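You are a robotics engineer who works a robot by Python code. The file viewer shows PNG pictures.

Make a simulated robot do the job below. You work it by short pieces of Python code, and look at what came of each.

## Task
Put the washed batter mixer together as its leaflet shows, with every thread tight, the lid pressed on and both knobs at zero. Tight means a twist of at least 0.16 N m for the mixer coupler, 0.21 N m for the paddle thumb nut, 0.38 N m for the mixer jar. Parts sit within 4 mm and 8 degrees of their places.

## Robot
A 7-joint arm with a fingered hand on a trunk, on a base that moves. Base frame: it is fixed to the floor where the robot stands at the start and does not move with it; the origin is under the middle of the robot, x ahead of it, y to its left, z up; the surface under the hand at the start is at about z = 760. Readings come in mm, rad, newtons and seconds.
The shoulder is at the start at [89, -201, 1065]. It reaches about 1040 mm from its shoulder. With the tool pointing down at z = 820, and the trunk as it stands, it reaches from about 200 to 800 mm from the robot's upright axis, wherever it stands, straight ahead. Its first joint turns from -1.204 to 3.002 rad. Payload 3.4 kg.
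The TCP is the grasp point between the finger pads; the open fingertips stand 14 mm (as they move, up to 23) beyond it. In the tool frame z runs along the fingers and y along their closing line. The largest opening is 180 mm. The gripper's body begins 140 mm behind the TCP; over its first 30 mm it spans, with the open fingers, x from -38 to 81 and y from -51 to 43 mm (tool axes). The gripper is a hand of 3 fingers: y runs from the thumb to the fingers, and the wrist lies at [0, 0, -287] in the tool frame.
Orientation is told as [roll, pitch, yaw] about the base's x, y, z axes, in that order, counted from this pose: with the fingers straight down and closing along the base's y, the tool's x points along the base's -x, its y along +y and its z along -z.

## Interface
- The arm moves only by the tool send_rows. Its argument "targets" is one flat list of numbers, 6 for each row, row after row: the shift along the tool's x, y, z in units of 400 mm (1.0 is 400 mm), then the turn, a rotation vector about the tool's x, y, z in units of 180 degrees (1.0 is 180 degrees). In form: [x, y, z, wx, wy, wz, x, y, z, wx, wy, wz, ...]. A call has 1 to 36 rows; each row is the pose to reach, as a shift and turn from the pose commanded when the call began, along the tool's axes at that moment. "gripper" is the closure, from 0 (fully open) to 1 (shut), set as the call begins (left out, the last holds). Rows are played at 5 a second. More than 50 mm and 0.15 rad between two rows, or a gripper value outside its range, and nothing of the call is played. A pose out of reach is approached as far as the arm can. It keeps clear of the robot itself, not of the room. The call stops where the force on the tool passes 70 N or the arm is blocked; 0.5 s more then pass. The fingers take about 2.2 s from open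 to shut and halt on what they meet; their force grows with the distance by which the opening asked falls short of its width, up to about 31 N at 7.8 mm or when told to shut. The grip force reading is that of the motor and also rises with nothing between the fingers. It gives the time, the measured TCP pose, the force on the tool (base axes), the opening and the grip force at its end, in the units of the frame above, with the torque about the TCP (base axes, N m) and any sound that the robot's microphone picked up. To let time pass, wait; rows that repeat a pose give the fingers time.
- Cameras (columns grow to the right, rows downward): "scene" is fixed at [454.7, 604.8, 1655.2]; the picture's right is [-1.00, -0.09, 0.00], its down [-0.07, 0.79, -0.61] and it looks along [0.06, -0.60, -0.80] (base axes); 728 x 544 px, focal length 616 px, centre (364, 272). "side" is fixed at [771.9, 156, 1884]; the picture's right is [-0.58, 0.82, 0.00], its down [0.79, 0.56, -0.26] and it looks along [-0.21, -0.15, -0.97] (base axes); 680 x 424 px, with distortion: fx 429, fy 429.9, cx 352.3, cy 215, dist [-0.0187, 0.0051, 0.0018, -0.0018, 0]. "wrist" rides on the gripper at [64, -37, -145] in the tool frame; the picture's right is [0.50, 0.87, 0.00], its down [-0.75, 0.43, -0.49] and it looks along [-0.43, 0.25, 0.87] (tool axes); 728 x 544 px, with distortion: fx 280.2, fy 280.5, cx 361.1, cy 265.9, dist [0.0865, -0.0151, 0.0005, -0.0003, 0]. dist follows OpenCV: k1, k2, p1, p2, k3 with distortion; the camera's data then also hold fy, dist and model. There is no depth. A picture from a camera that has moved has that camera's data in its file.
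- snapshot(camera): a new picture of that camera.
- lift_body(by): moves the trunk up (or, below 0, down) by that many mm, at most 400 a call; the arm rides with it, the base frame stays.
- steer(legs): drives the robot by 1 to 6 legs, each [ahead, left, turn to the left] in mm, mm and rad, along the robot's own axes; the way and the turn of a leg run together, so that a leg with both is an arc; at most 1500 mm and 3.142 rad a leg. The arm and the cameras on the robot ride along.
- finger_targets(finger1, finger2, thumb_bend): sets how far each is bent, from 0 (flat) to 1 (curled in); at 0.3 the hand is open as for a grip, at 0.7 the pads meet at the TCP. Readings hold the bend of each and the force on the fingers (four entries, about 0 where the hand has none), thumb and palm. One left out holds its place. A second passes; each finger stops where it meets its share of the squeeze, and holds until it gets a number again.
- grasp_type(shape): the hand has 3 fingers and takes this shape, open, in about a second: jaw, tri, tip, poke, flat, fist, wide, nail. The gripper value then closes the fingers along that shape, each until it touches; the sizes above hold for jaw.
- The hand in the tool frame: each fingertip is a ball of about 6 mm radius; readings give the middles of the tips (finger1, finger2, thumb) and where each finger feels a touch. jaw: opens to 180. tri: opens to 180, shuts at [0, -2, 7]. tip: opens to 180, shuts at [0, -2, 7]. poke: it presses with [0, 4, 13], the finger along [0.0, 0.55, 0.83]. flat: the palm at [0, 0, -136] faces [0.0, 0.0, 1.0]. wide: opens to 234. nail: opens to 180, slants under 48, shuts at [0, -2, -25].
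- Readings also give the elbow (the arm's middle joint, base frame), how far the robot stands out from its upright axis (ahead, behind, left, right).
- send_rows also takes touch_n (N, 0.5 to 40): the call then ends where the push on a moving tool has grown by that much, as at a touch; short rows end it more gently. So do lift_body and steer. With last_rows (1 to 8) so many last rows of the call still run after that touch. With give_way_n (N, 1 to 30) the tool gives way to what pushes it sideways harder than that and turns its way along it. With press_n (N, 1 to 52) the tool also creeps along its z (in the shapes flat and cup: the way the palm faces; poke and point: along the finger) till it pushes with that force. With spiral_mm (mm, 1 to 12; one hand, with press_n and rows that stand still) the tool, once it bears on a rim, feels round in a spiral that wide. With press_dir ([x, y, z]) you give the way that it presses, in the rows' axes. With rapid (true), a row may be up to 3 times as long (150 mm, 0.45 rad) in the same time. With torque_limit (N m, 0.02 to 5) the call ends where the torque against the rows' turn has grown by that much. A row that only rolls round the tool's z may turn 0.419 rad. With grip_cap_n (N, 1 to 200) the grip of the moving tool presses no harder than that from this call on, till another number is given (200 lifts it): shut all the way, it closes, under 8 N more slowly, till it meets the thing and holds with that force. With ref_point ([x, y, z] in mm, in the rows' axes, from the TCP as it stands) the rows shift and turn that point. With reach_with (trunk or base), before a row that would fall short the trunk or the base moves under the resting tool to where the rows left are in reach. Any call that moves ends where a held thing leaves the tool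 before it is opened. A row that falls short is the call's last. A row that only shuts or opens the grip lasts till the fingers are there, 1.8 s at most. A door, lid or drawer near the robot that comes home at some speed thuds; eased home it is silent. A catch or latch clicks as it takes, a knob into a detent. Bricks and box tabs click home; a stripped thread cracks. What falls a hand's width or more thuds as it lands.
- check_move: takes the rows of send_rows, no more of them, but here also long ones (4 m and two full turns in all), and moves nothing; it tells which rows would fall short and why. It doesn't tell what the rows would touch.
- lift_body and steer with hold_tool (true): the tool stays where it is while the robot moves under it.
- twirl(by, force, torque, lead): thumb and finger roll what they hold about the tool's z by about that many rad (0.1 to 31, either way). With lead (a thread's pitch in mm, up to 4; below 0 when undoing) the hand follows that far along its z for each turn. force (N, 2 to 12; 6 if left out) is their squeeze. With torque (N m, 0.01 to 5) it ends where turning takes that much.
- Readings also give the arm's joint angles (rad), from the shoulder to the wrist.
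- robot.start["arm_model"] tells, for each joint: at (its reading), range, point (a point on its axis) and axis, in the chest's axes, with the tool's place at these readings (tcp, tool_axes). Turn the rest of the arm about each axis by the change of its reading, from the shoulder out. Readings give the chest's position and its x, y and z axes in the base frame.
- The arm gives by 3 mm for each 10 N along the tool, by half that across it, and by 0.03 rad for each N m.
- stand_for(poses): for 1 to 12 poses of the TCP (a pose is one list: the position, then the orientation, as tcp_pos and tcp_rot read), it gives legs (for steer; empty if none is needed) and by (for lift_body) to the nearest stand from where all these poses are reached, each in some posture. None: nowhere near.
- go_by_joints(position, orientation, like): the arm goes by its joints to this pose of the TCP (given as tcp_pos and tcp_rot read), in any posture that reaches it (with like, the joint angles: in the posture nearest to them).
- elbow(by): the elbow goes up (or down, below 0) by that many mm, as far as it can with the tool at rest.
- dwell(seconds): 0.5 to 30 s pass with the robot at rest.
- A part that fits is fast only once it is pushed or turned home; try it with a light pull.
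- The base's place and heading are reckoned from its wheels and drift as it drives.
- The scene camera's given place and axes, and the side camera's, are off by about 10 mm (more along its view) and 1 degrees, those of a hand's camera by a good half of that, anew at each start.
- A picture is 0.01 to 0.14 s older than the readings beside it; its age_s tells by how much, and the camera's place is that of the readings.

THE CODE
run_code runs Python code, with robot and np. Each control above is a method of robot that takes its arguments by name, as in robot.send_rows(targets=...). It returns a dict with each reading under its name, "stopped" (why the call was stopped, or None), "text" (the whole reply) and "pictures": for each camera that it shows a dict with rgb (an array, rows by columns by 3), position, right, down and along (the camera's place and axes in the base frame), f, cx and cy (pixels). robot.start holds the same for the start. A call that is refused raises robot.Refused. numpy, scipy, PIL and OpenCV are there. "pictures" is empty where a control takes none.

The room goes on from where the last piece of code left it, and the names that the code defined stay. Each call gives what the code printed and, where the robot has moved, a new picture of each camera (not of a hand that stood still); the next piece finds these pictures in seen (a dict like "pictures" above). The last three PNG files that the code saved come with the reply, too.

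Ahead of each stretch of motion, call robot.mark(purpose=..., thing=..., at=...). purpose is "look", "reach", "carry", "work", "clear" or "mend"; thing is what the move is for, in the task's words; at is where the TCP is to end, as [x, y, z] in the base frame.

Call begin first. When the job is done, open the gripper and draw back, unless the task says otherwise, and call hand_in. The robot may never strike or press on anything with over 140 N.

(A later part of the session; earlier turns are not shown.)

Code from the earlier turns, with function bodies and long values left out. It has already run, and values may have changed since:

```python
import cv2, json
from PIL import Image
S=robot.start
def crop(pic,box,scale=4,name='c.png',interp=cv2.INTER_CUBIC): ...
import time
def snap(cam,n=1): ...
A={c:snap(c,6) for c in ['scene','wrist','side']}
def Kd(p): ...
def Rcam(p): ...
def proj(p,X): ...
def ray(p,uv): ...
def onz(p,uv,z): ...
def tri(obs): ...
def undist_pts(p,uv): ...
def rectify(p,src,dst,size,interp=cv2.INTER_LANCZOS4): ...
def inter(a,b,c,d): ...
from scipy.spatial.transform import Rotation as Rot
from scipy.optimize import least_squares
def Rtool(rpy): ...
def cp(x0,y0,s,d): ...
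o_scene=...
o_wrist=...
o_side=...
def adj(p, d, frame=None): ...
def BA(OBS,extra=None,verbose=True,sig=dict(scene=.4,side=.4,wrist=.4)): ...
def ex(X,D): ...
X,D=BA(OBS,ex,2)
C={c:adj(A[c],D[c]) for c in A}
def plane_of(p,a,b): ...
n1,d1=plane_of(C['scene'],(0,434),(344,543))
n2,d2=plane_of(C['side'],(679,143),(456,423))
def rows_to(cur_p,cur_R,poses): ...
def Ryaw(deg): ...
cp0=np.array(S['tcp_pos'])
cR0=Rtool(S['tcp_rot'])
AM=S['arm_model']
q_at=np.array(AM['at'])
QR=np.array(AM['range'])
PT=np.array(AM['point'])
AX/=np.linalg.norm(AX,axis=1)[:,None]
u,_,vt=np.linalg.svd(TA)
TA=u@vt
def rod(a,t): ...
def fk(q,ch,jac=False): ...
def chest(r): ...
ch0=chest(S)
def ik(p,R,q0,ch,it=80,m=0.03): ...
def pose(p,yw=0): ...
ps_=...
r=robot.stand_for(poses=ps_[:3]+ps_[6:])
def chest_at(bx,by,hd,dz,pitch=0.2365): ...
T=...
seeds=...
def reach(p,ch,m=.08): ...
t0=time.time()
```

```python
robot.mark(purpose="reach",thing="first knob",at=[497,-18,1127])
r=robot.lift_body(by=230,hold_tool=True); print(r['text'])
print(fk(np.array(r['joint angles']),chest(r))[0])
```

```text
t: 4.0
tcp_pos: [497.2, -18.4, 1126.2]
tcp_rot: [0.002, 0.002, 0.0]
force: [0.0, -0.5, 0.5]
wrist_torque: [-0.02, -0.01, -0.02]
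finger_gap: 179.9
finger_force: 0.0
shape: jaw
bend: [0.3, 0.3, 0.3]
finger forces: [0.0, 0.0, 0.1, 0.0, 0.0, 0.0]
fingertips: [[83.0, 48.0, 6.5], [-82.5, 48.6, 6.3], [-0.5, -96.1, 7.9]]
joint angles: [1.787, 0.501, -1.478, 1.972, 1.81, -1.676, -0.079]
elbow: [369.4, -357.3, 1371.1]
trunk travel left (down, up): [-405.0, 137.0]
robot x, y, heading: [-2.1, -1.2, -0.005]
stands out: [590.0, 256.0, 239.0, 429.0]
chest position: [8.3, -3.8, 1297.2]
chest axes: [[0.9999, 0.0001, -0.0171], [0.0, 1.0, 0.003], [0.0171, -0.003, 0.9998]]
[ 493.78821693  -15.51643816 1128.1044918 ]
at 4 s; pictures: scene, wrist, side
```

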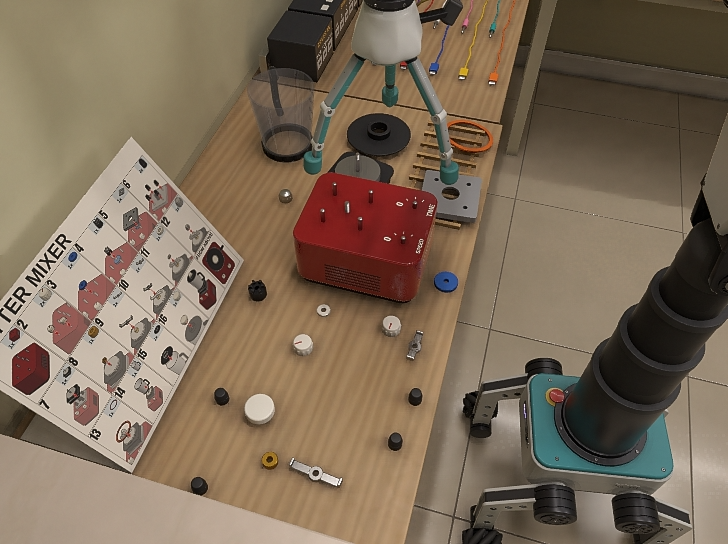

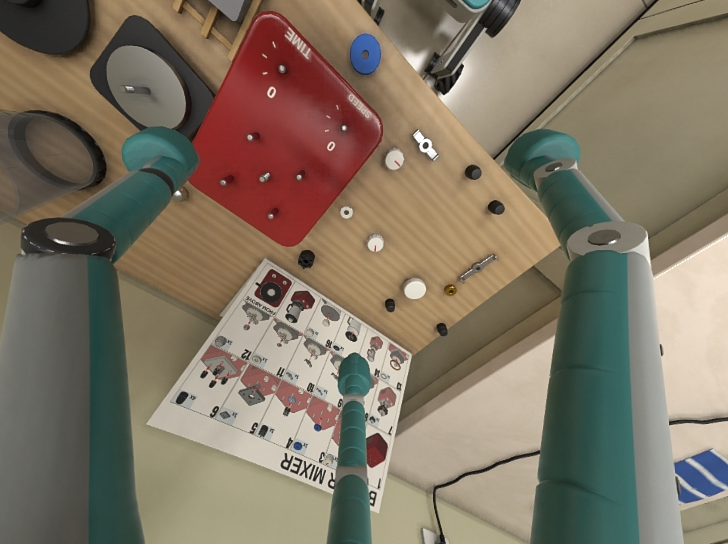

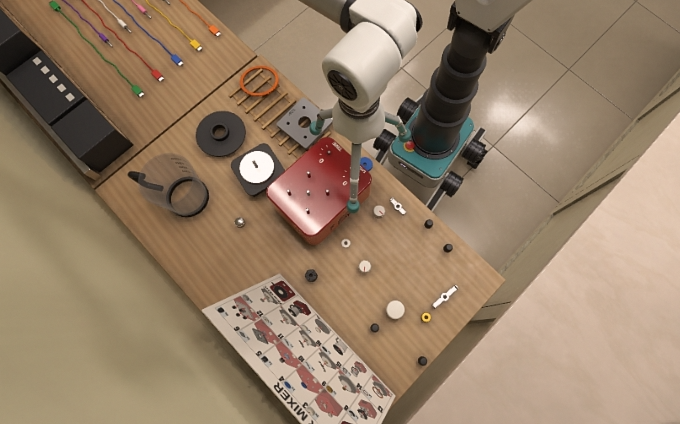

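```python
last=r
t0=time.time()
for st in [(0,0,0,230,.017),(60,170,0,230,.017),(90,170,0,230,.017),(90,140,0,230,.017),(90,200,0,230,.017),(60,170,0,0,.2365),(90,170,0,100,.14)]:
    ch=chest_at(*st); o={k:round(reach(p,ch,.1)) for k,p in T.items()}
    print(st,{k:v for k,v in o.items() if v>0})
print(time.time()-t0)
crop(seen['side'],(380,130,560,350),5,'a.png'); crop(seen['wrist'],(380,0,728,280),4,'b.png')
```

```text
(0, 0, 0, 230, 0.017) {'coup': 2, 'b3': 72, 'b4': 168, 'b4h': 109, 'spc': 82, 'pl': 58}
(60, 170, 0, 230, 0.017) {'b4': 20, 'jar': 11}
(90, 170, 0, 230, 0.017) {'tS': 6, 'tT': 5, 'b4': 3}
(90, 140, 0, 230, 0.017) {'tS': 7, 'tT': 11, 'b4': 16}
(90, 200, 0, 230, 0.017) {'tS': 3, 'jar': 2}
(60, 170, 0, 0, 0.2365) {'k1': 41, 'tS': 32, 'tT': 31, 'blue': 108, 'plate': 26, 'b1': 24, 'top': 28}
(90, 170, 0, 100, 0.14) {'k1': 27, 'tS': 50, 'tT': 48, 'blue': 92, 'plate': 19, 'b1': 25}
21.228864192962646
at 4 s; pictures: a.png, b.png
```

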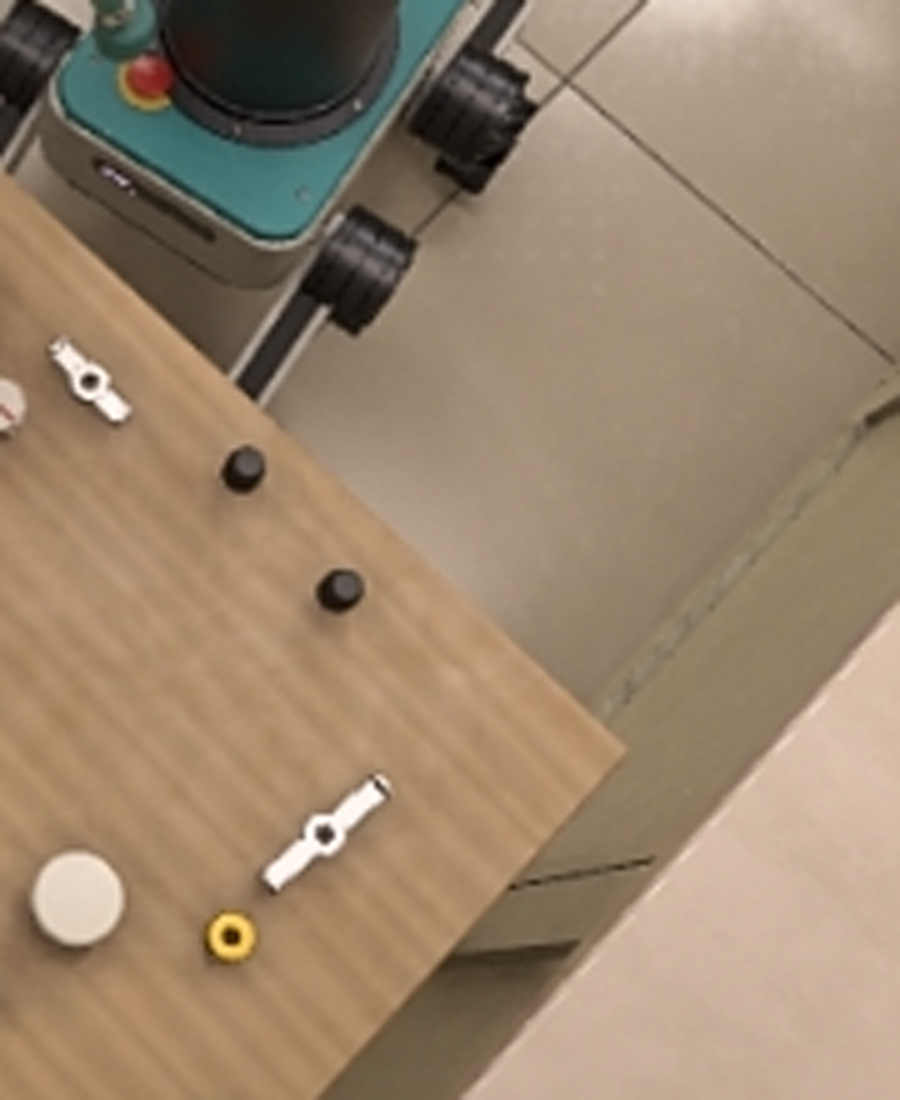

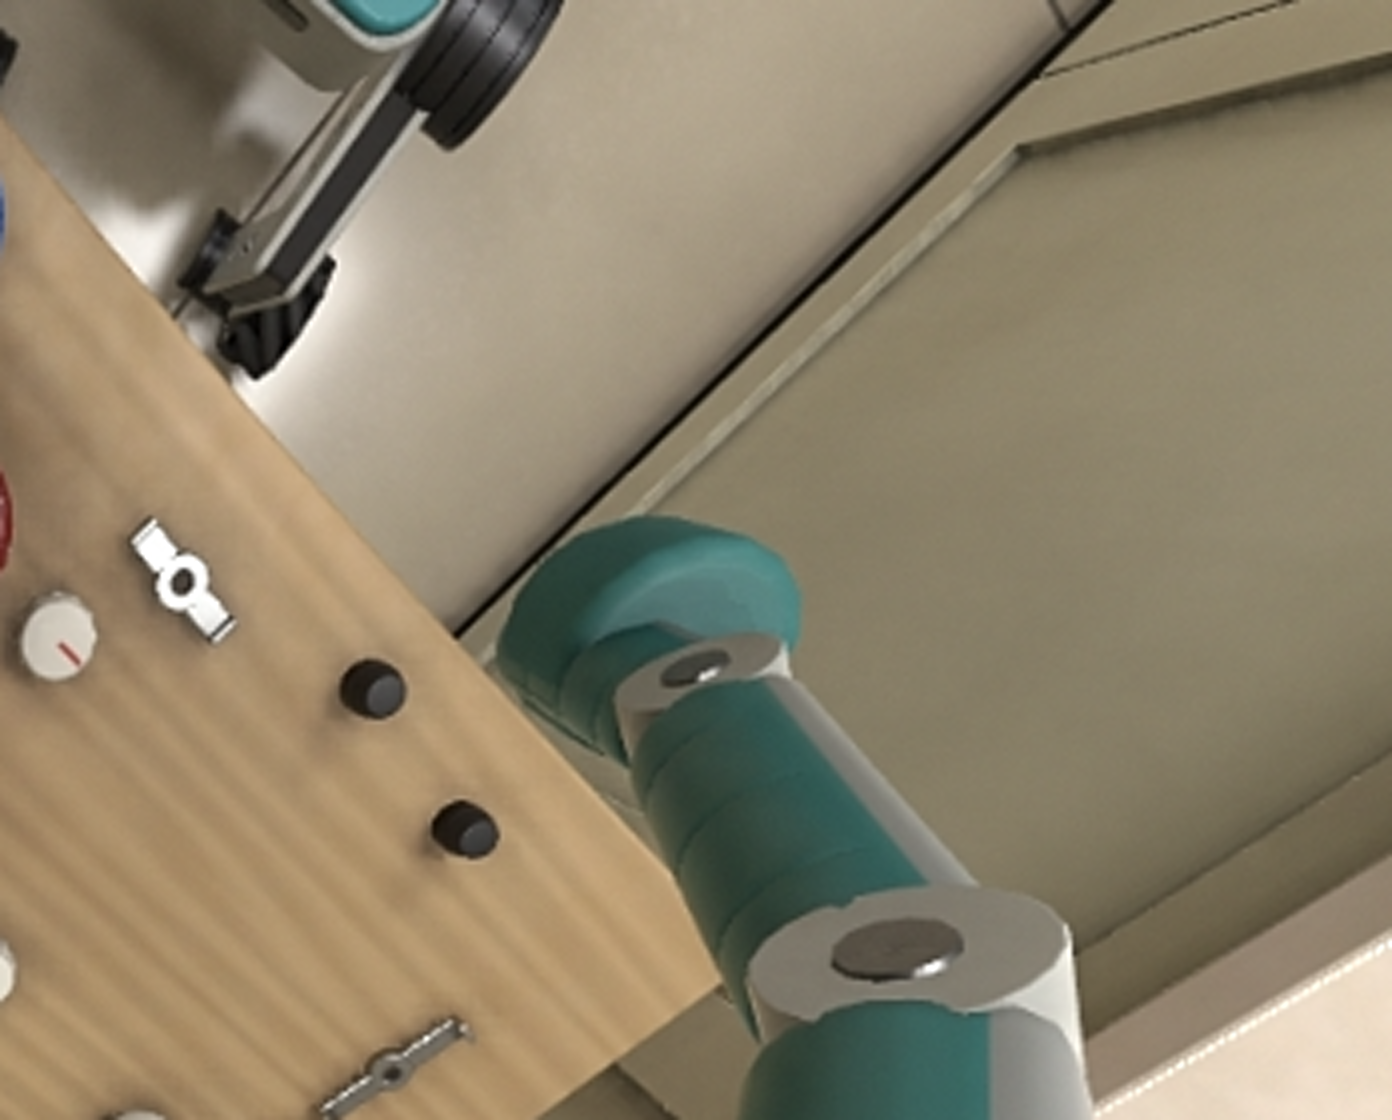

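```python
robot.mark(purpose="reach",thing="first knob",at=[497,-18,1127])
r=robot.steer(legs=[[55,175,0]],hold_tool=True); print(r['text']); last=r
print(fk(np.array(r['joint angles']),chest(r))[0])
```

```text
t: 8.1
tcp_pos: [497.4, -12.8, 1126.2]
tcp_rot: [0.002, 0.0, 0.001]
force: [-1.0, 0.2, 0.3]
wrist_torque: [-0.01, -0.03, 0.0]
finger_gap: 179.9
finger_force: 0.0
shape: jaw
bend: [0.3, 0.3, 0.3]
finger forces: [0.0, 0.0, 0.0, 0.1, 0.0, 0.0]
fingertips: [[83.0, 48.0, 6.5], [-82.5, 48.6, 6.3], [-0.5, -96.1, 7.9]]
joint angles: [1.777, 0.977, -1.426, 2.271, 1.852, -1.733, -0.246]
elbow: [317.0, -323.8, 1349.3]
trunk travel left (down, up): [-405.0, 137.0]
robot x, y, heading: [54.9, 181.2, 0.003]
stands out: [535.0, 279.0, 271.0, 579.0]
chest position: [62.3, 173.0, 1298.4]
chest axes: [[0.9999, 0.0025, -0.0158], [-0.0025, 1.0, 0.0036], [0.0158, -0.0035, 0.9999]]
[ 493.93231817  -10.72847148 1127.75930144]
at 8 s; pictures: scene, wrist, side
```

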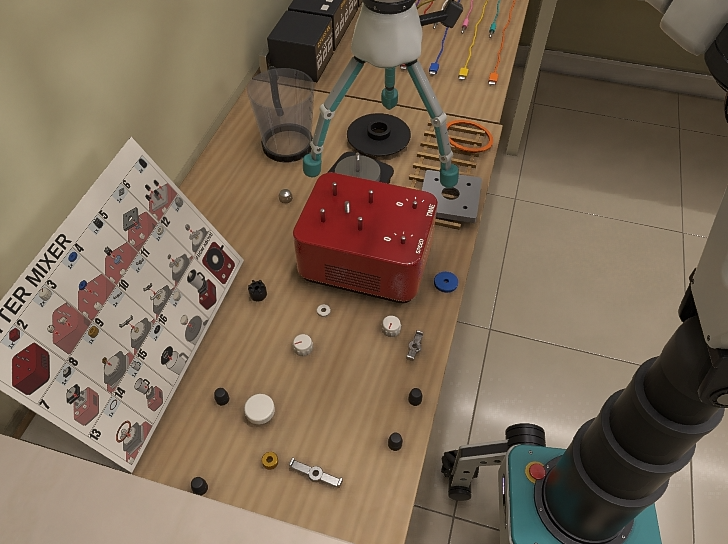

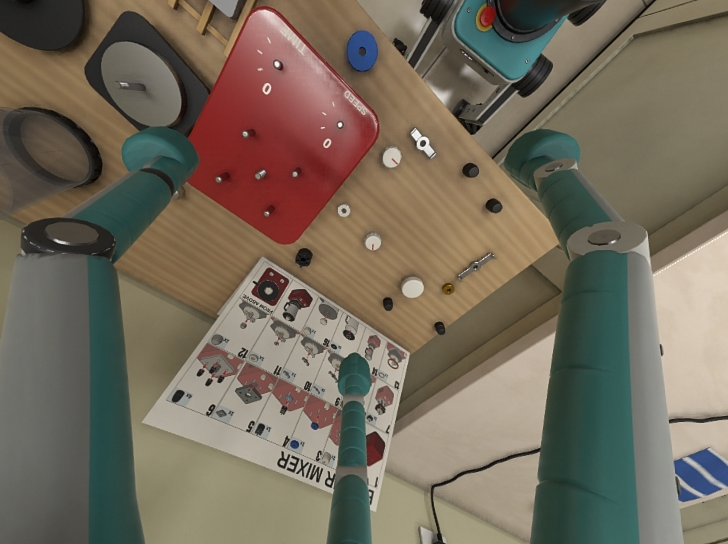

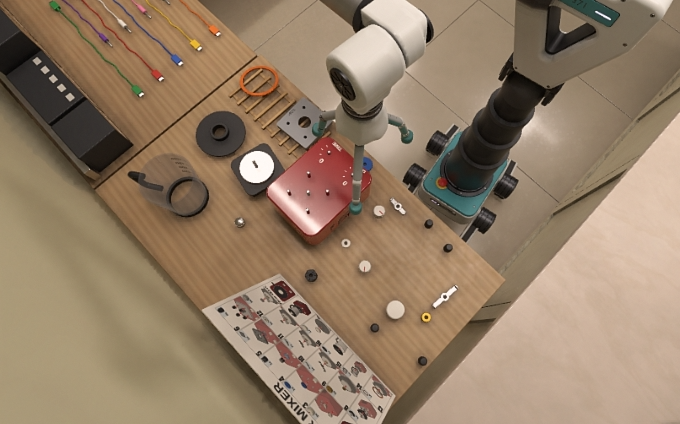

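```python
LOG=[]
def cur():
    return np.array(last['tcp_pos'],float),Rtool(last['tcp_rot'])
def yaw_now(): return float(np.degrees(last['tcp_rot'][2]))
def brief(r):
    print('t',r['t'],'stop:',r['stopped'],'| p',r['tcp_pos'],'rot',np.round(np.degrees(r['tcp_rot']),1),'F',r['force'],'T',r['wrist_torque'],'gap',r['finger_gap'],'ff',r['finger_force'])
    print('   tips',r['fingertips'],'fF',r['finger forces'],'q',r['joint angles'])
    known=('t:','tcp_pos','tcp_rot','force:','wrist_torque','finger_gap','finger_force','shape','bend','finger forces','fingertips:','joint angles','elbow','trunk travel','robot x','stands out','chest ')
    for l in r['text'].split('\n'):
        if not l.startswith(known): print('   >',l)
def plan(wps,vmax=42,vend=8,acc=14,wmax=7.5,rnd=30,p0=None,y0=None):
    """wps: list of (pos, yaw deg or None). smooth path, returns list of (pos,yaw)"""
    if p0 is None: p0=cur()[0]
    if y0 is None: y0=yaw_now()
    pts=[np.r_[p0,y0]]
    for p,y in wps: pts.append(np.r_[np.array(p,float),pts[-1][3] if y is None else y])
    pts=np.array(pts); wt=np.array([1,1,1,vmax/wmax])
    dense=[pts[0]]
    for i in range(1,len(pts)-1):
        a,b,c=pts[i-1],pts[i],pts[i+1]
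        la=np.linalg.norm((b-a)[:3]);lc=np.linalg.norm((c-b)[:3])
        s=b+(a-b)*min(.5,rnd/max(la,1e-6)); e=b+(c-b)*min(.5,rnd/max(lc,1e-6))
        for t in np.linspace(0,1,12): dense.append((1-t)**2*s+2*t*(1-t)*b+t*t*e)
    dense.append(pts[-1]); dense=np.array(dense)
    d=np.diff(dense,axis=0)*wt; seg=np.maximum(np.linalg.norm(d[:,:3],axis=1),np.abs(d[:,3]))+1e-9
    s=np.r_[0,np.cumsum(seg)]; L=s[-1]
    n=1
    while True:
        v=np.minimum(np.minimum(vmax,acc*(np.arange(n)+1)),vend+acc*np.arange(n)[::-1])
        if v.sum()>=L: break
        n+=1
    ss=np.cumsum(v)*L/v.sum()
    return [(np.array([np.interp(x,s,dense[:,k]) for k in range(3)]),float(np.interp(x,s,dense[:,3]))) for x in ss]
TILT=np.zeros(3)
def Rt_(y): return Rot.from_rotvec(TILT).as_matrix()@Ryaw(y)
def send(rows,show=True,**kw):
    global last
    p,R=cur()
    r=robot.send_rows(targets=rows_to(p,R,[(a,Rt_(y)) for a,y in rows]),**kw); last=r; LOG.append({k:v for k,v in r.items() if k!='pictures'})
    if show: brief(r)
    return r
def check(rows):
    p,R=cur(); r=robot.check_move(targets=rows_to(p,R,[(a,Rt_(y)) for a,y in rows])); return r['text'].split('\nfingertips')[0]
def go(wps,gripper=None,vmax=42,vend=8,acc=14,rnd=30,hold=0,show=True,wmax=7.5,**kw):
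    rows=plan(wps,vmax=vmax,vend=vend,acc=acc,rnd=rnd,wmax=wmax); rows+=[rows[-1]]*hold
    assert len(rows)<=36,len(rows)
    c=check(rows)
    if 'every row is in reach' not in c: print('NOT SENT:',c); raise RuntimeError('reach')
    if gripper is not None: kw['gripper']=float(gripper)
    return send(rows,show=show,**kw)
def gval(gap): return 1-gap/180.
WP={}
def wsnap(name,n=3):
    p=snap('wrist',n); p['tcp']=cur(); p['tips']=np.array(last['fingertips']); WP[name]=p; return p
wsnap('w1')
robot.mark(purpose="reach",thing="first knob",at=[473,33,790])
r=go([((473,33,1000),40),((473,33,945),50)],gripper=gval(60))
p=wsnap('w2'); print(p['position'])
```

```text
t 11.3 stop: None | p [471.8, 31.8, 945.1] rot [-0.1  0.1 50.4] F [1.0, -1.1, -0.8] T [-0.03, -0.01, -0.02] gap 59.7 ff 0.1
   tips [[31.0, 19.1, 7.7], [-30.7, 17.8, 6.9], [0.4, -35.7, 6.2]] fF [0.0, 0.1, 0.1, 0.0, 0.1, 0.0] q [1.485, 0.909, -1.642, 2.384, 1.417, -1.517, -0.963]
   > joints allow a turn about the tool's z of: [4.014, -1.92]
[ 459.3  -39.7 1092.1]
at 11 s; pictures: scene, wrist, side
```

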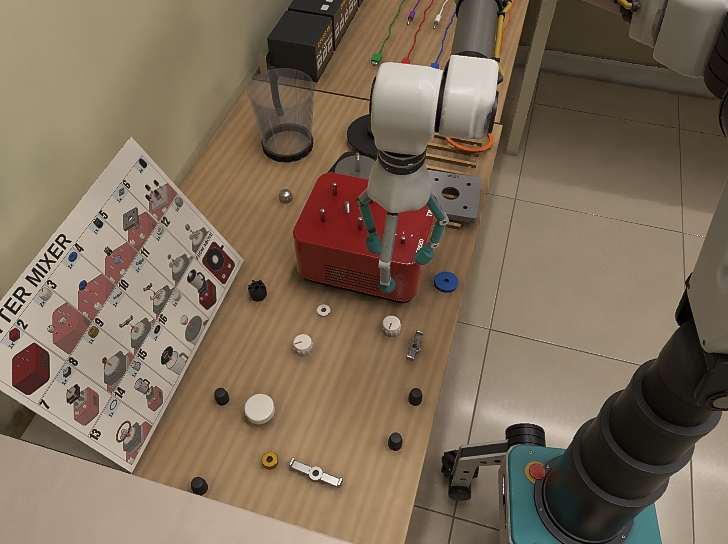

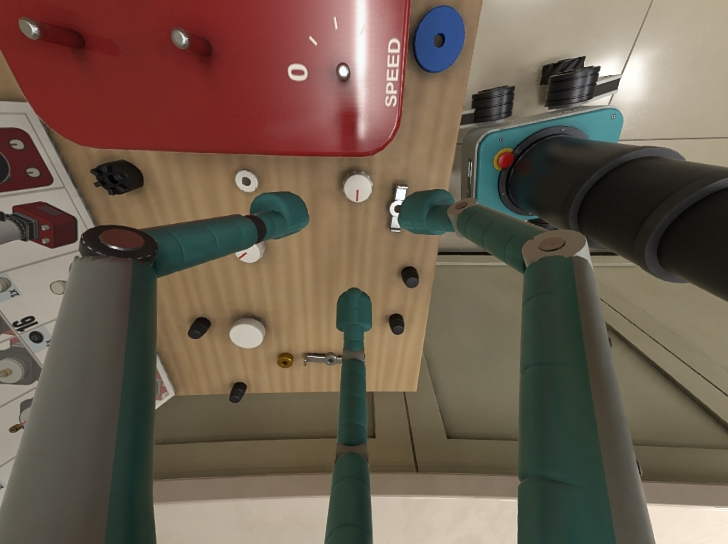

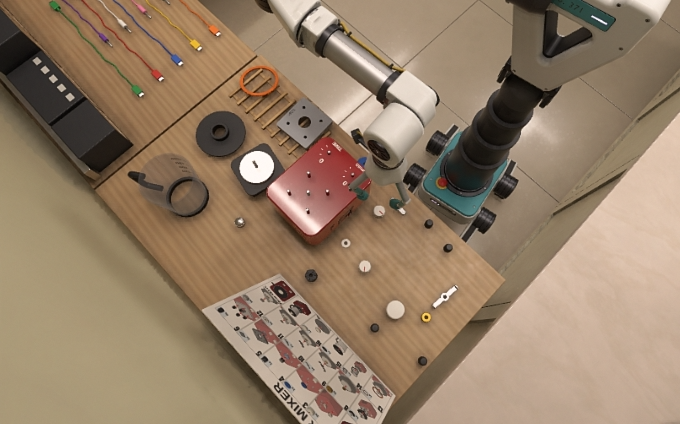

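```python
from scipy.ndimage import map_coordinates, gaussian_filter, gaussian_filter1d
def cam(p,c='wrist'): return adj(p,D[c])
def topview(q,c,half=30,s=6,interp=cv2.INTER_CUBIC):
    # picture: right = +x, up = +y
    n=int(2*half*s); g=(np.arange(n)+.5)/s-half
    xx,yy=np.meshgrid(c[0]+g,c[1]-g); Xs=np.stack([xx,yy,np.full_like(xx,c[2])],-1).reshape(-1,3)
    uv=proj(q,Xs).reshape(n,n,2).astype(np.float32)
    return cv2.remap(q['rgb'],uv[...,0],uv[...,1],interp)
def fitcirc(q,c,r,w=3,pol=0,arc=None,fixr=False,it=3,ch=None):
    """circle in the plane z=c[2]; pol=+1 bright inside, -1 dark inside, 0 any colour edge"""
    im=q['rgb'].astype(np.float32); c=np.array(c,float)
    a=np.radians(np.arange(0,360,5) if arc is None else np.concatenate([np.arange(x,y,4) for x,y in np.reshape(arc,(-1,2))]))
    for k in range(it):
        t=np.arange(-w,w+.01,.1); rr=r+t
        P=np.stack([c[0]+np.outer(np.cos(a),rr),c[1]+np.outer(np.sin(a),rr),np.full((len(a),len(t)),c[2])],-1)
        uv=proj(q,P.reshape(-1,3)); v=np.stack([map_coordinates(im[...,j],[uv[:,1],uv[:,0]],order=3,mode='nearest') for j in range(3)],-1).reshape(len(a),len(t),3)
        g=gaussian_filter1d(v,2,axis=1,order=1)
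        if ch is not None: m=-(g@np.array(ch,float))
        else: m=np.linalg.norm(g,axis=2) if pol==0 else -pol*g.sum(2)
        i=m.argmax(1); st=m.max(1); ok=(i>0)&(i<len(t)-1)&(st>0.25*np.percentile(st,75))
        E=P[np.arange(len(a)),i][ok,:2]
        f=lambda x:np.linalg.norm(E-x[:2],axis=1)-(r if fixr else x[2])
        s=least_squares(f,[c[0],c[1],r],loss='cauchy',f_scale=.3); c[:2]=s.x[:2]
        if not fixr: r=s.x[2]
        w=max(1.5,w*.6)
    return c,r,E,float(np.median(np.abs(s.fun)))
def tile(q,c,half=25,s=7,circ=None,label='',E=None,gain=1):
    im=topview(q,c,half,s); im=np.clip(im.astype(np.float32)*gain,0,255).astype(np.uint8); n=im.shape[0]
    f=lambda x,y:(int(round(((x-c[0])+half)*s*16-8)),int(round((half-(y-c[1]))*s*16-8)))
    cv2.drawMarker(im,(n//2,n//2),(0,255,255),cv2.MARKER_CROSS,8,1)
    for cc,r in (circ or []): cv2.circle(im,f(*cc[:2]),int(r*s*16),(0,255,0),1,cv2.LINE_AA,4)
    if E is not None:
        for e in E: cv2.circle(im,f(*e),16,(255,0,255),-1,cv2.LINE_AA,4)
    cv2.putText(im,label,(3,14),0,.5,(255,255,0),1); return im
def mosaic(ts,name='a.png',cols=4):
    h=max(t.shape[0] for t in ts); w=max(t.shape[1] for t in ts); rows=-(-len(ts)//cols)
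    M=np.zeros((rows*h,min(cols,len(ts))*w,3),np.uint8)
    for i,t in enumerate(ts): M[i//cols*h:i//cols*h+t.shape[0],i%cols*w:i%cols*w+t.shape[1]]=t
    Image.fromarray(M).save(name)
def ptiles(q,pts,name='a.png',h=14,s=10,cols=5):
    ts=[];org={}
    for k,P in pts.items():
        u=proj(q,P)[0]
        if not(0<u[0]<q['rgb'].shape[1] and 0<u[1]<q['rgb'].shape[0]) or (np.array(P)-q['position'])@q['along']<20: continue
        g=(np.arange(2*h*s)+.5)/s-h; xx,yy=np.meshgrid(u[0]+g,u[1]+g)
        im=cv2.remap(q['rgb'],xx.astype(np.float32),yy.astype(np.float32),cv2.INTER_CUBIC)
        cv2.drawMarker(im,(h*s,h*s),(0,255,255),cv2.MARKER_CROSS,10,1); cv2.putText(im,k,(3,14),0,.5,(255,255,0),1); ts.append(im); org[k]=u
    mosaic(ts,name,cols); return org
RAD=dict(blue=(21,0),wash=(11,1),k1=(15.5,1),k2=(15.5,1),cap=(23,1),spc=(12,0))
ts=[]
for nm,q in (('w0',cam(A['wrist'])),('w1',cam(WP['w1'])),('w2',cam(WP['w2'])),('sc',C['scene']),('sd',C['side'])):
    for k,(r0,pol) in RAD.items():
        c,r,E,e=fitcirc(q,X[k],r0,w=5,pol=pol); print(nm,k,np.round(c,1),round(r,1),round(e,2))
        ts.append(tile(q,X[k],30,5,[(c,r)],nm+k,E))
mosaic(ts,'a.png',6)
```

```text
w0 blue [380.8 -76.1 767.7] 21.4 0.25
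w0 wash [594.1   8.9 764.6] 11.5 0.11
w0 k1 [473.3  33.1 779.1] 14.7 0.19
w0 k2 [617.7  85.6 779.1] 14.8 0.1
w0 cap [664.3 210.6 782.9] 22.4 0.1
w0 spc [634.4 285.  768.9] 12.5 0.19
w1 blue [380.3 -76.9 767.7] 21.3 0.3
w1 wash [593.7   8.1 764.6] 11.6 0.11
w1 k1 [472.3  32.3 779.1] 14.8 0.19
w1 k2 [617.   85.1 779.1] 14.8 0.1
w1 cap [663.4 210.  782.9] 22.4 0.2
w1 spc [633.5 283.7 768.9] 12.5 0.47
w2 blue [381.6 -71.7 767.7] 21.4 0.2
w2 wash [594.4  13.1 764.6] 11.7 0.19
w2 k1 [473.6  37.1 779.1] 14.8 0.09
w2 k2 [618.5  90.2 779.1] 14.8 0.11
w2 cap [665.4 215.4 782.9] 22.5 0.19
w2 spc [635.6 290.3 768.9] 12.2 0.15
sc blue [380.9 -73.3 767.7] 23.2 0.41
sc wash [594.1   8.7 764.6] 11.5 0.2
sc k1 [472.7  32.9 779.1] 14.9 0.2
sc k2 [617.5  85.7 779.1] 14.8 0.12
sc cap [664.1 210.7 782.9] 22.4 0.1
sc spc [634.6 284.6 768.9] 11.5 0.23
sd blue [381.2 -73.7 767.7] 20.3 0.42
sd wash [593.6   7.8 764.6] 11.3 0.2
sd k1 [472.7  32.6 779.1] 14.5 0.28
sd k2 [617.2  85.4 779.1] 14.8 0.21
sd cap [663.9 210.6 782.9] 22.4 0.18
sd spc [634.  285.7 768.9] 11.0 0.2
at 11 s; pictures: a.png
```

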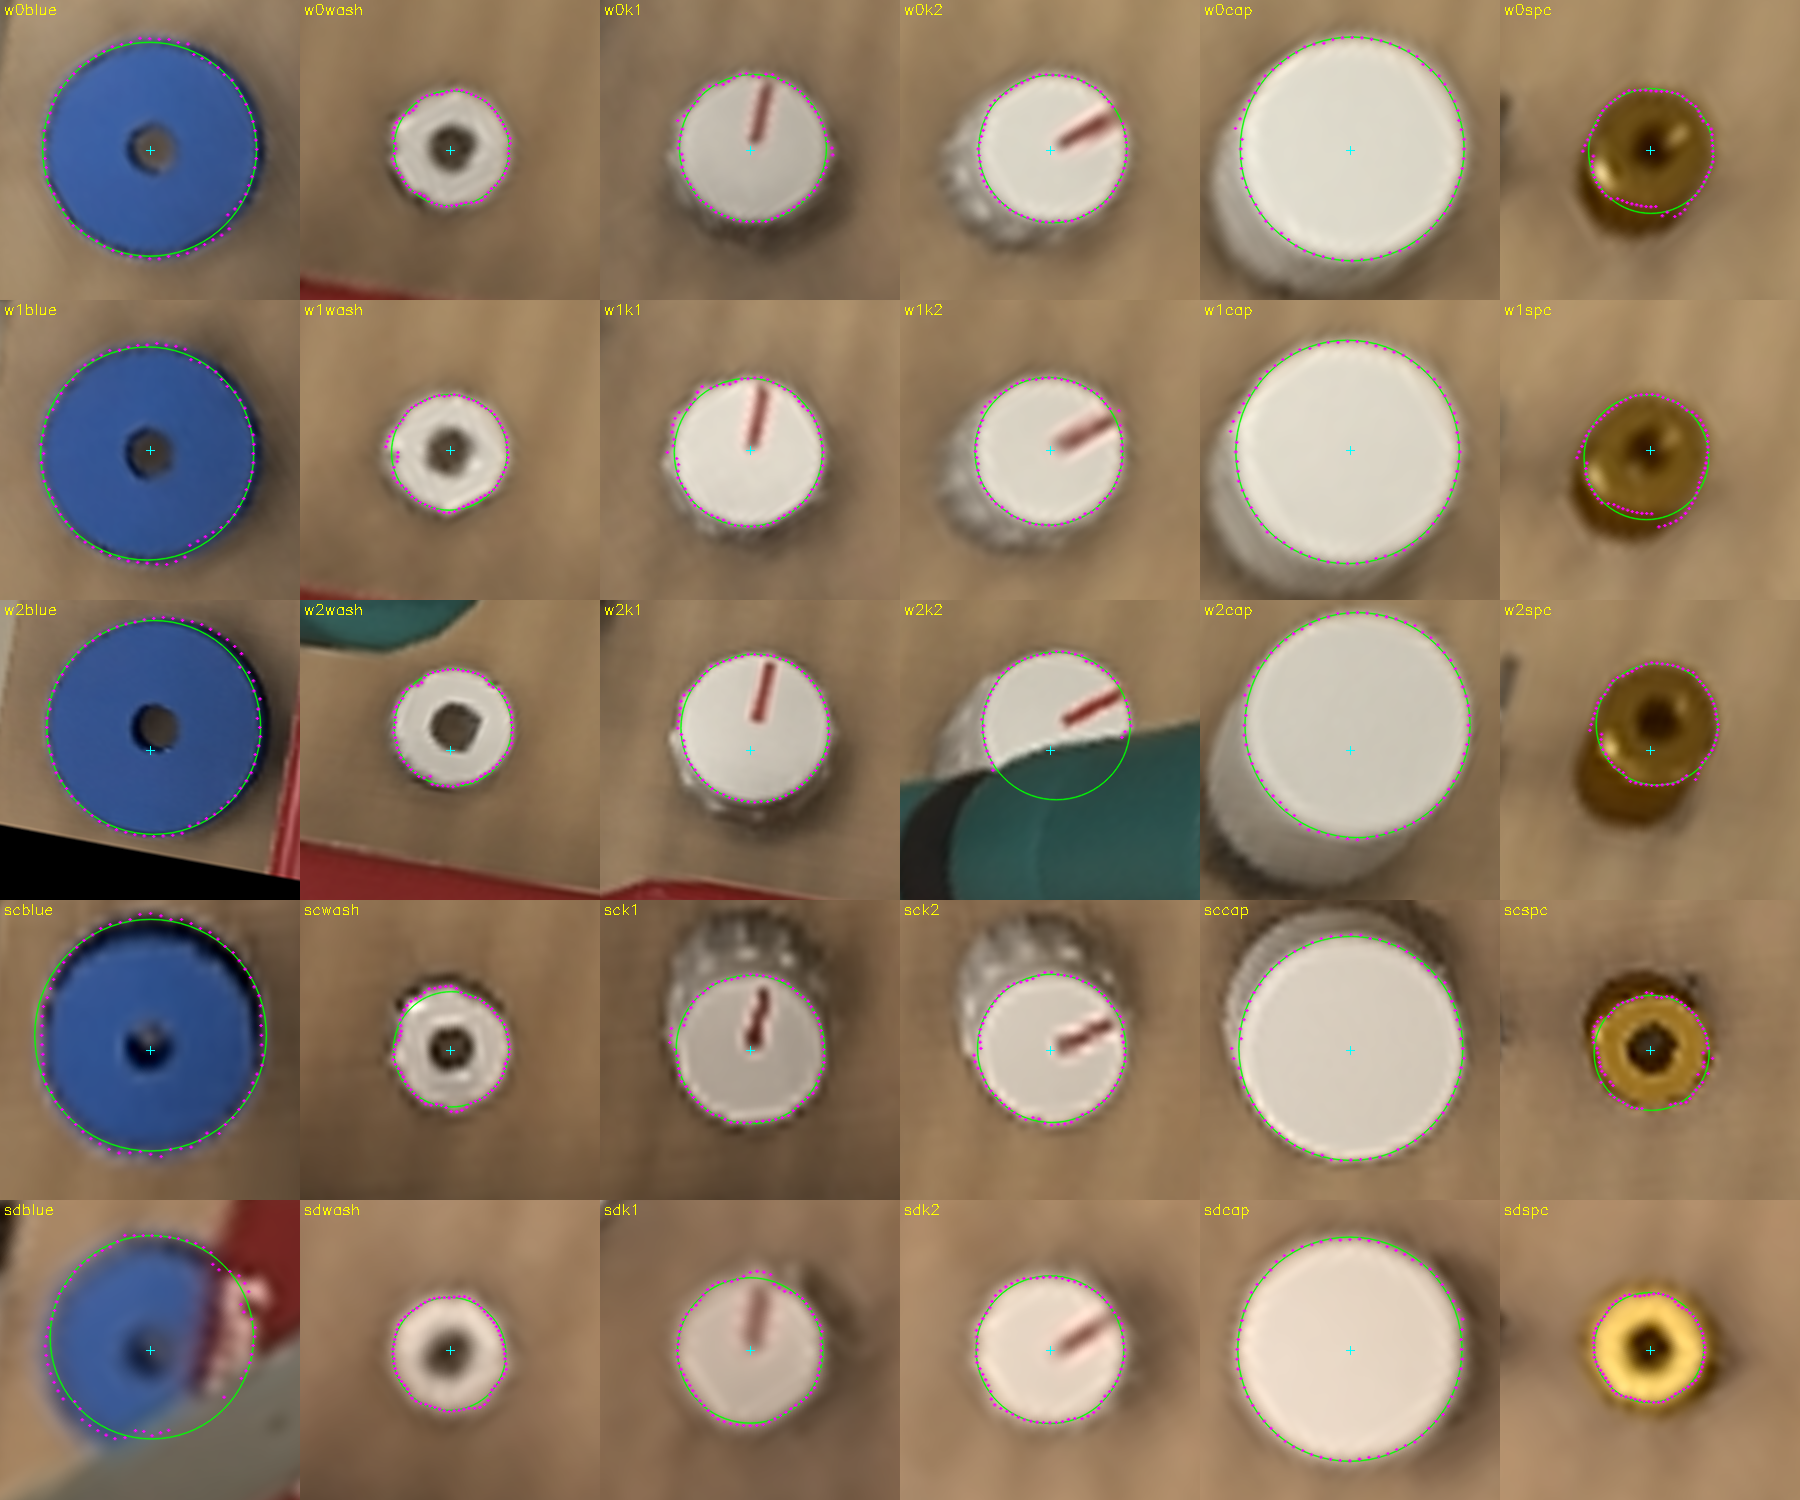

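```python
ts=[]
for nm in ('w1','w2'):
    q=cam(WP[nm])
    for k in ['sA','sB','sC','sD','sp','tS','tT','zS','zT','b1','b2','b3','b4','coup','pl','ps']:
        u=proj(q,X[k])[0]
        if 0<u[0]<728 and 0<u[1]<544: ts.append(tile(q,X[k],15,8,None,nm+k,gain=1.3))
mosaic(ts,'a.png',7)
crop(WP['w2'],(0,0,480,220),3.5,'b.png')
```

```text
at 11 s; pictures: a.png, b.png
```

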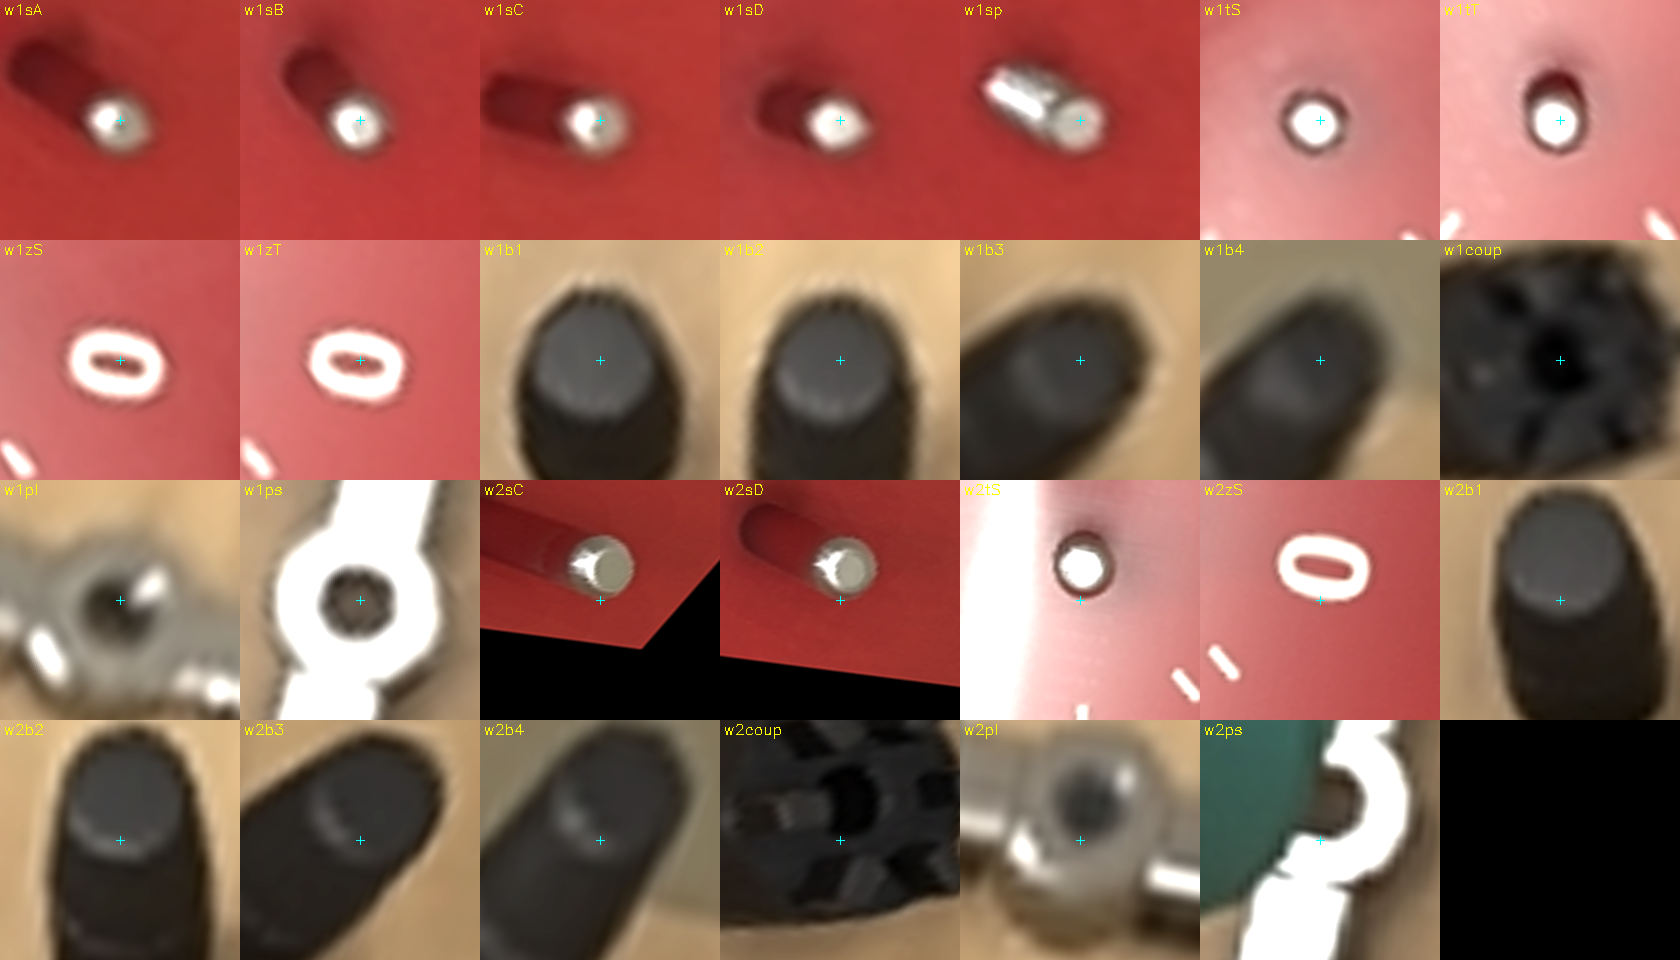

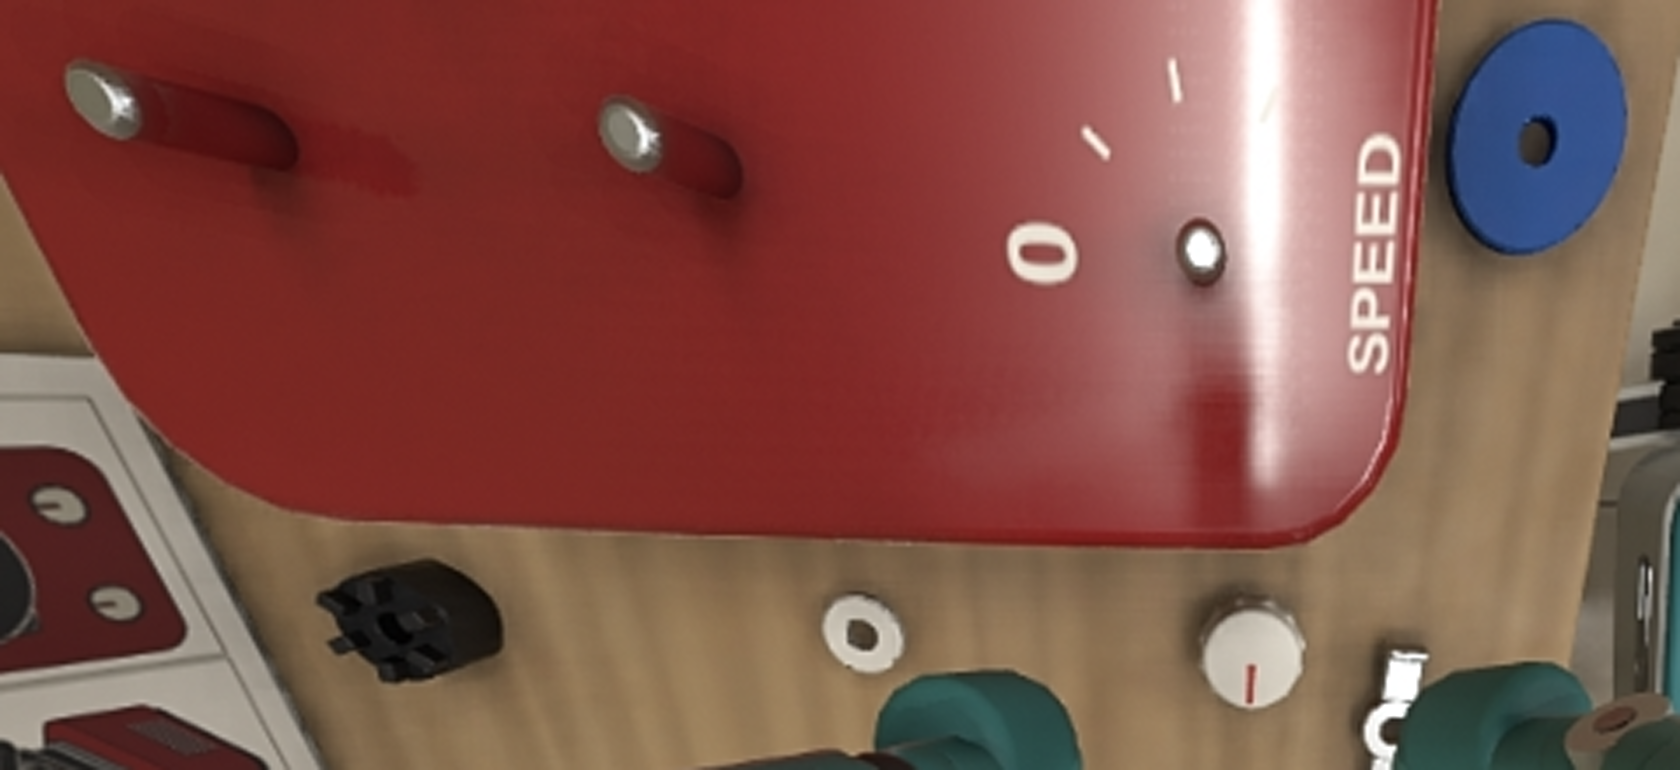

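```python
OB={'w1':{},'w2':{}}
def addtile(nm,d,half=15,s=8):
    q=cam(WP[nm]); OB.setdefault(nm,{})
    for k,(a,b) in d.items():
        P=X[k]+[(a+.5)/s-half,half-(b+.5)/s,0]; OB[nm][k]=proj(q,P)[0]
def addcirc(nm,ks,w=5,**kw):
    q=cam(WP[nm]); OB.setdefault(nm,{}); ts=[]
    for k in ks:
        c,r,E,e=fitcirc(q,X[k],RAD[k][0],w=w,pol=RAD[k][1],**kw); OB[nm][k]=proj(q,c)[0]; print(nm,k,np.round(c,1),round(r,1),round(e,2)); ts.append(tile(q,X[k],30,5,[(c,r)],nm+k,E))
    return ts
RAD=dict(blue=(21.3,0),wash=(11.5,1),k1=(14.8,1),k2=(14.8,1),cap=(22.4,1))
addtile('w1',dict(sA=(119,124),sB=(118,123),sC=(118,124),sD=(118,124),sp=(118,123),tS=(115,123),tT=(116,123),zS=(117,124),zT=(117,125),b1=(114,123),b2=(114,125),ps=(117,123)))
addtile('w2',dict(sC=(126,87),sD=(128,87),tS=(123,87),zS=(123,88),b1=(124,75),b2=(125,80),pl=(127,81)))
addcirc('w1',RAD);addcirc('w2',RAD)
for q,o in ((C['scene'],o_scene),(C['side'],o_side),(cam(A['wrist']),o_wrist)):
    for k in ('wash','k1','k2','cap'): o[k]=proj(q,fitcirc(q,X[k],RAD[k][0],w=3,pol=1)[0])[0]
WP['w0']=A['wrist']; OB['w0']=o_wrist
EXTRA=[ex]
def BA2(verbose=1,use=None):
    global X,D,C,DP
    views=[('scene',A['scene'],o_scene,.35),('side',A['side'],o_side,.4)]+[(n,WP[n],OB[n],.35) for n in OB if (use is None or n in use)]
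    names=sorted({k for v in views for k in v[2] if sum(k in w[2] for w in views)>=2})
    X0=np.array([X[k] for k in names]); cams=['scene','side','wrist']; nv=len(views)-2
    def getq(i,x):
        n,p,o,sg=views[i]
        if i<2: return adj(p,x[6*i:6*i+6])
        return adj(p,x[12:18]+x[18+6*(i-2):24+6*(i-2)])
    def res(x):
        XX=dict(zip(names,x[18+6*nv:].reshape(-1,3))); r=[]
        for i,(n,p,o,sg) in enumerate(views):
            ks=[k for k in o if k in XX]
            r.append(((proj(getq(i,x),[XX[k] for k in ks])-np.array([o[k] for k in ks]))/sg).ravel())
            if i>=2: r.append(x[18+6*(i-2):24+6*(i-2)]/np.array([.25,.25,.25,.001,.001,.001])/(8 if n=='w0' else 1))
        for i,c in enumerate(cams): r.append(x[6*i:6*i+6]/np.array([7,7,12,.012,.012,.012])/(.55 if c=='wrist' else 1))
        for e in EXTRA: r.append(np.array(e({**X,**XX},{c:x[6*i:6*i+6] for i,c in enumerate(cams)})).ravel())
        return np.concatenate(r)
    x0=np.r_[D['scene'],D['side'],D['wrist'],np.zeros(6*nv),X0.ravel()]
    s=least_squares(res,x0,x_scale=np.r_[np.tile([5,5,5,.01,.01,.01],3+nv),np.ones(X0.size)*3],loss='soft_l1',f_scale=2,max_nfev=30)
    D={c:s.x[6*i:6*i+6] for i,c in enumerate(cams)}; XX=dict(zip(names,s.x[18+6*nv:].reshape(-1,3))); X={**X,**XX}
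    C={c:adj(A[c],D[c]) for c in A}; DP={views[i][0]:s.x[18+6*(i-2):24+6*(i-2)] for i in range(2,len(views))}
    sd=np.sqrt(np.diag(np.linalg.inv(s.jac.T@s.jac)))
    print('rms',np.sqrt(np.mean(s.fun**2)))
    for i,c in enumerate(cams): print(c,np.round(D[c][:3],2),np.round(np.degrees(D[c][3:]),2),'sd',np.round(sd[6*i:6*i+3],2),np.round(np.degrees(sd[6*i+3:6*i+6]),2))
    for n in DP: print(' ',n,np.round(DP[n][:3],2),np.round(np.degrees(DP[n][3:]),2))
    if verbose:
        for j,k in enumerate(names): print(k,np.round(X[k],1),np.round(sd[18+6*nv+3*j:21+6*nv+3*j],1),' '.join('%s(%.1f,%.1f)'%(v[0],*(proj(getq(i,s.x),X[k])[0]-v[2][k])) for i,v in enumerate(views) if k in v[2] and np.abs(proj(getq(i,s.x),X[k])[0]-v[2][k]).max()>.5))
BA2()
```

```text
w1 blue [380.3 -76.9 767.7] 21.3 0.3
w1 wash [593.7   8.1 764.6] 11.6 0.11
w1 k1 [472.3  32.3 779.1] 14.8 0.19
w1 k2 [617.   85.1 779.1] 14.8 0.1
w1 cap [663.4 210.  782.9] 22.4 0.2
w2 blue [381.6 -71.7 767.7] 21.4 0.22
w2 wash [594.4  13.1 764.6] 11.7 0.19
w2 k1 [473.6  37.1 779.1] 14.8 0.09
w2 k2 [618.5  90.2 779.1] 14.8 0.11
w2 cap [665.4 215.4 782.9] 22.5 0.18
rms 0.3948163981475668
scene [ -4.85  -2.77 -10.99] [ 0.16 -0.19 -0.62] sd [3.84 3.81 4.24] [0.19 0.21 0.26]
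side [ 4.95 -5.53  0.63] [0.   0.05 0.33] sd [4.35 3.87 4.65] [0.2  0.22 0.29]
wrist [ 4.26 -2.47  3.25] [0.02 0.38 0.18] sd [0.98 1.94 3.03] [0.13 0.19 0.26]
  w1 [0.02 0.01 0.02] [-0.01  0.01  0.02]
  w2 [ 0.   -0.02 -0.01] [ 0.01 -0.   -0.02]
  w0 [-0.32  0.06 -0.24] [0.07 0.03 0.01]
b1 [420.3 164.1 784. ] [1.3 1.3 3.6] 
b2 [446.6 241.  784. ] [1.6 1.5 3.6] 
b3 [725.2 196.3 783.9] [1.8 2.1 3.6] 
b4 [722.6 337.  784. ] [2.3 2.3 3.6] 
blue [376.3 -72.4 767.9] [1.  1.  3.8] 
cap [659.9 214.1 783.3] [1.7 1.8 3.6] 
coup [711.3 -11.8 780.8] [1.5 1.8 3.8] 
jbb [ 562.6 -295.5  812.6] [1.8 1.8 4.2] 
jbt [ 562.7 -296.3  855.5] [1.8 1.8 4.1] side(-0.5,-0.9)
k1 [468.5  36.5 779.6] [0.9 1.  3.6] 
k2 [613.1  89.1 779.5] [1.3 1.5 3.6] 
lid [ 533.7 -457.7  791.6] [2.5 3.4 5.1] 
nut [ 705.9 -255.4  767.1] [2.  2.7 4.7] 
ph [ 373.6 -282.9  782.3] [1.8 2.4 4.6] 
ph1 [ 403.3 -317.9  783.3] [1.9 2.6 4.7] 
ph2 [ 337.5 -311.5  782.4] [1.9 2.6 4.7] 
pl [558.9 301.4 767.7] [1.9 1.8 3.6] 
ps [426.2  70.  768.3] [1.  1.1 3.7] 
sA [ 587.1 -154.1  910.1] [1.3 1.2 3.5] 
sB [ 522.4 -142.3  910.1] [1.2 1.  3.5] 
sC [598.8 -89.5 910. ] [1.2 1.2 3.5] 
sD [534.2 -77.7 910.3] [1.  1.  3.5] 
sp [ 560.8 -116.1  906.2] [1.2 1.1 3.6] 
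spc [630.  288.7 769.7] [2.  1.9 3.7] 
tS [460.3 -55.5 897. ] [0.9 0.9 3.6] 
tT [ 445.6 -137.6  896.9] [1.1 0.9 3.7] 
wash [589.4  12.3 764.7] [1.1 1.3 3.6] 
zS [486.7 -60.2 885.6] [0.9 0.9 3.6] 
zT [ 472.1 -142.2  885.6] [1.1 0.9 3.6]
at 11 s; pictures: none, as the robot has not moved
```

```python
print('mixer side',onz(cam(WP['w2']),[(100,149),(350,156)],884))
r=go([((468.5,36.5,812),50)],gripper=gval(48))
p=wsnap('w3'); q=cam(p)
c,rr,E,e=fitcirc(q,X['k1'],14.8,w=4,pol=1); print(c,rr,e)
mosaic([tile(q,X['k1'],30,12,[(c,rr)],'k1',E)],'a.png')
```

```text
mixer side [[621.20311516 -38.81522744 884.        ]
 [465.05618388 -11.18584164 884.        ]]
t 13.0 stop: None | p [469.4, 37.0, 813.4] rot [-0.1 -0.1 49.8] F [-0.1, 0.2, -1.2] T [0.01, 0.01, 0.03] gap 47.7 ff 0.1
   tips [[25.9, 15.3, 7.0], [-24.9, 15.3, 7.0], [0.1, -30.4, 7.4]] fF [0.1, 0.0, 0.0, 0.0, 0.0, 0.0] q [1.262, 0.852, -1.803, 2.25, 1.089, -1.353, -0.958]
   > joints allow a turn about the tool's z of: [4.363, -2.094]
[ 16006.43154939 110633.62969391    779.5514538 ] 111694.60301960247 0.1847911472505075
at 13 s; pictures: scene, wrist, side, a.png
```

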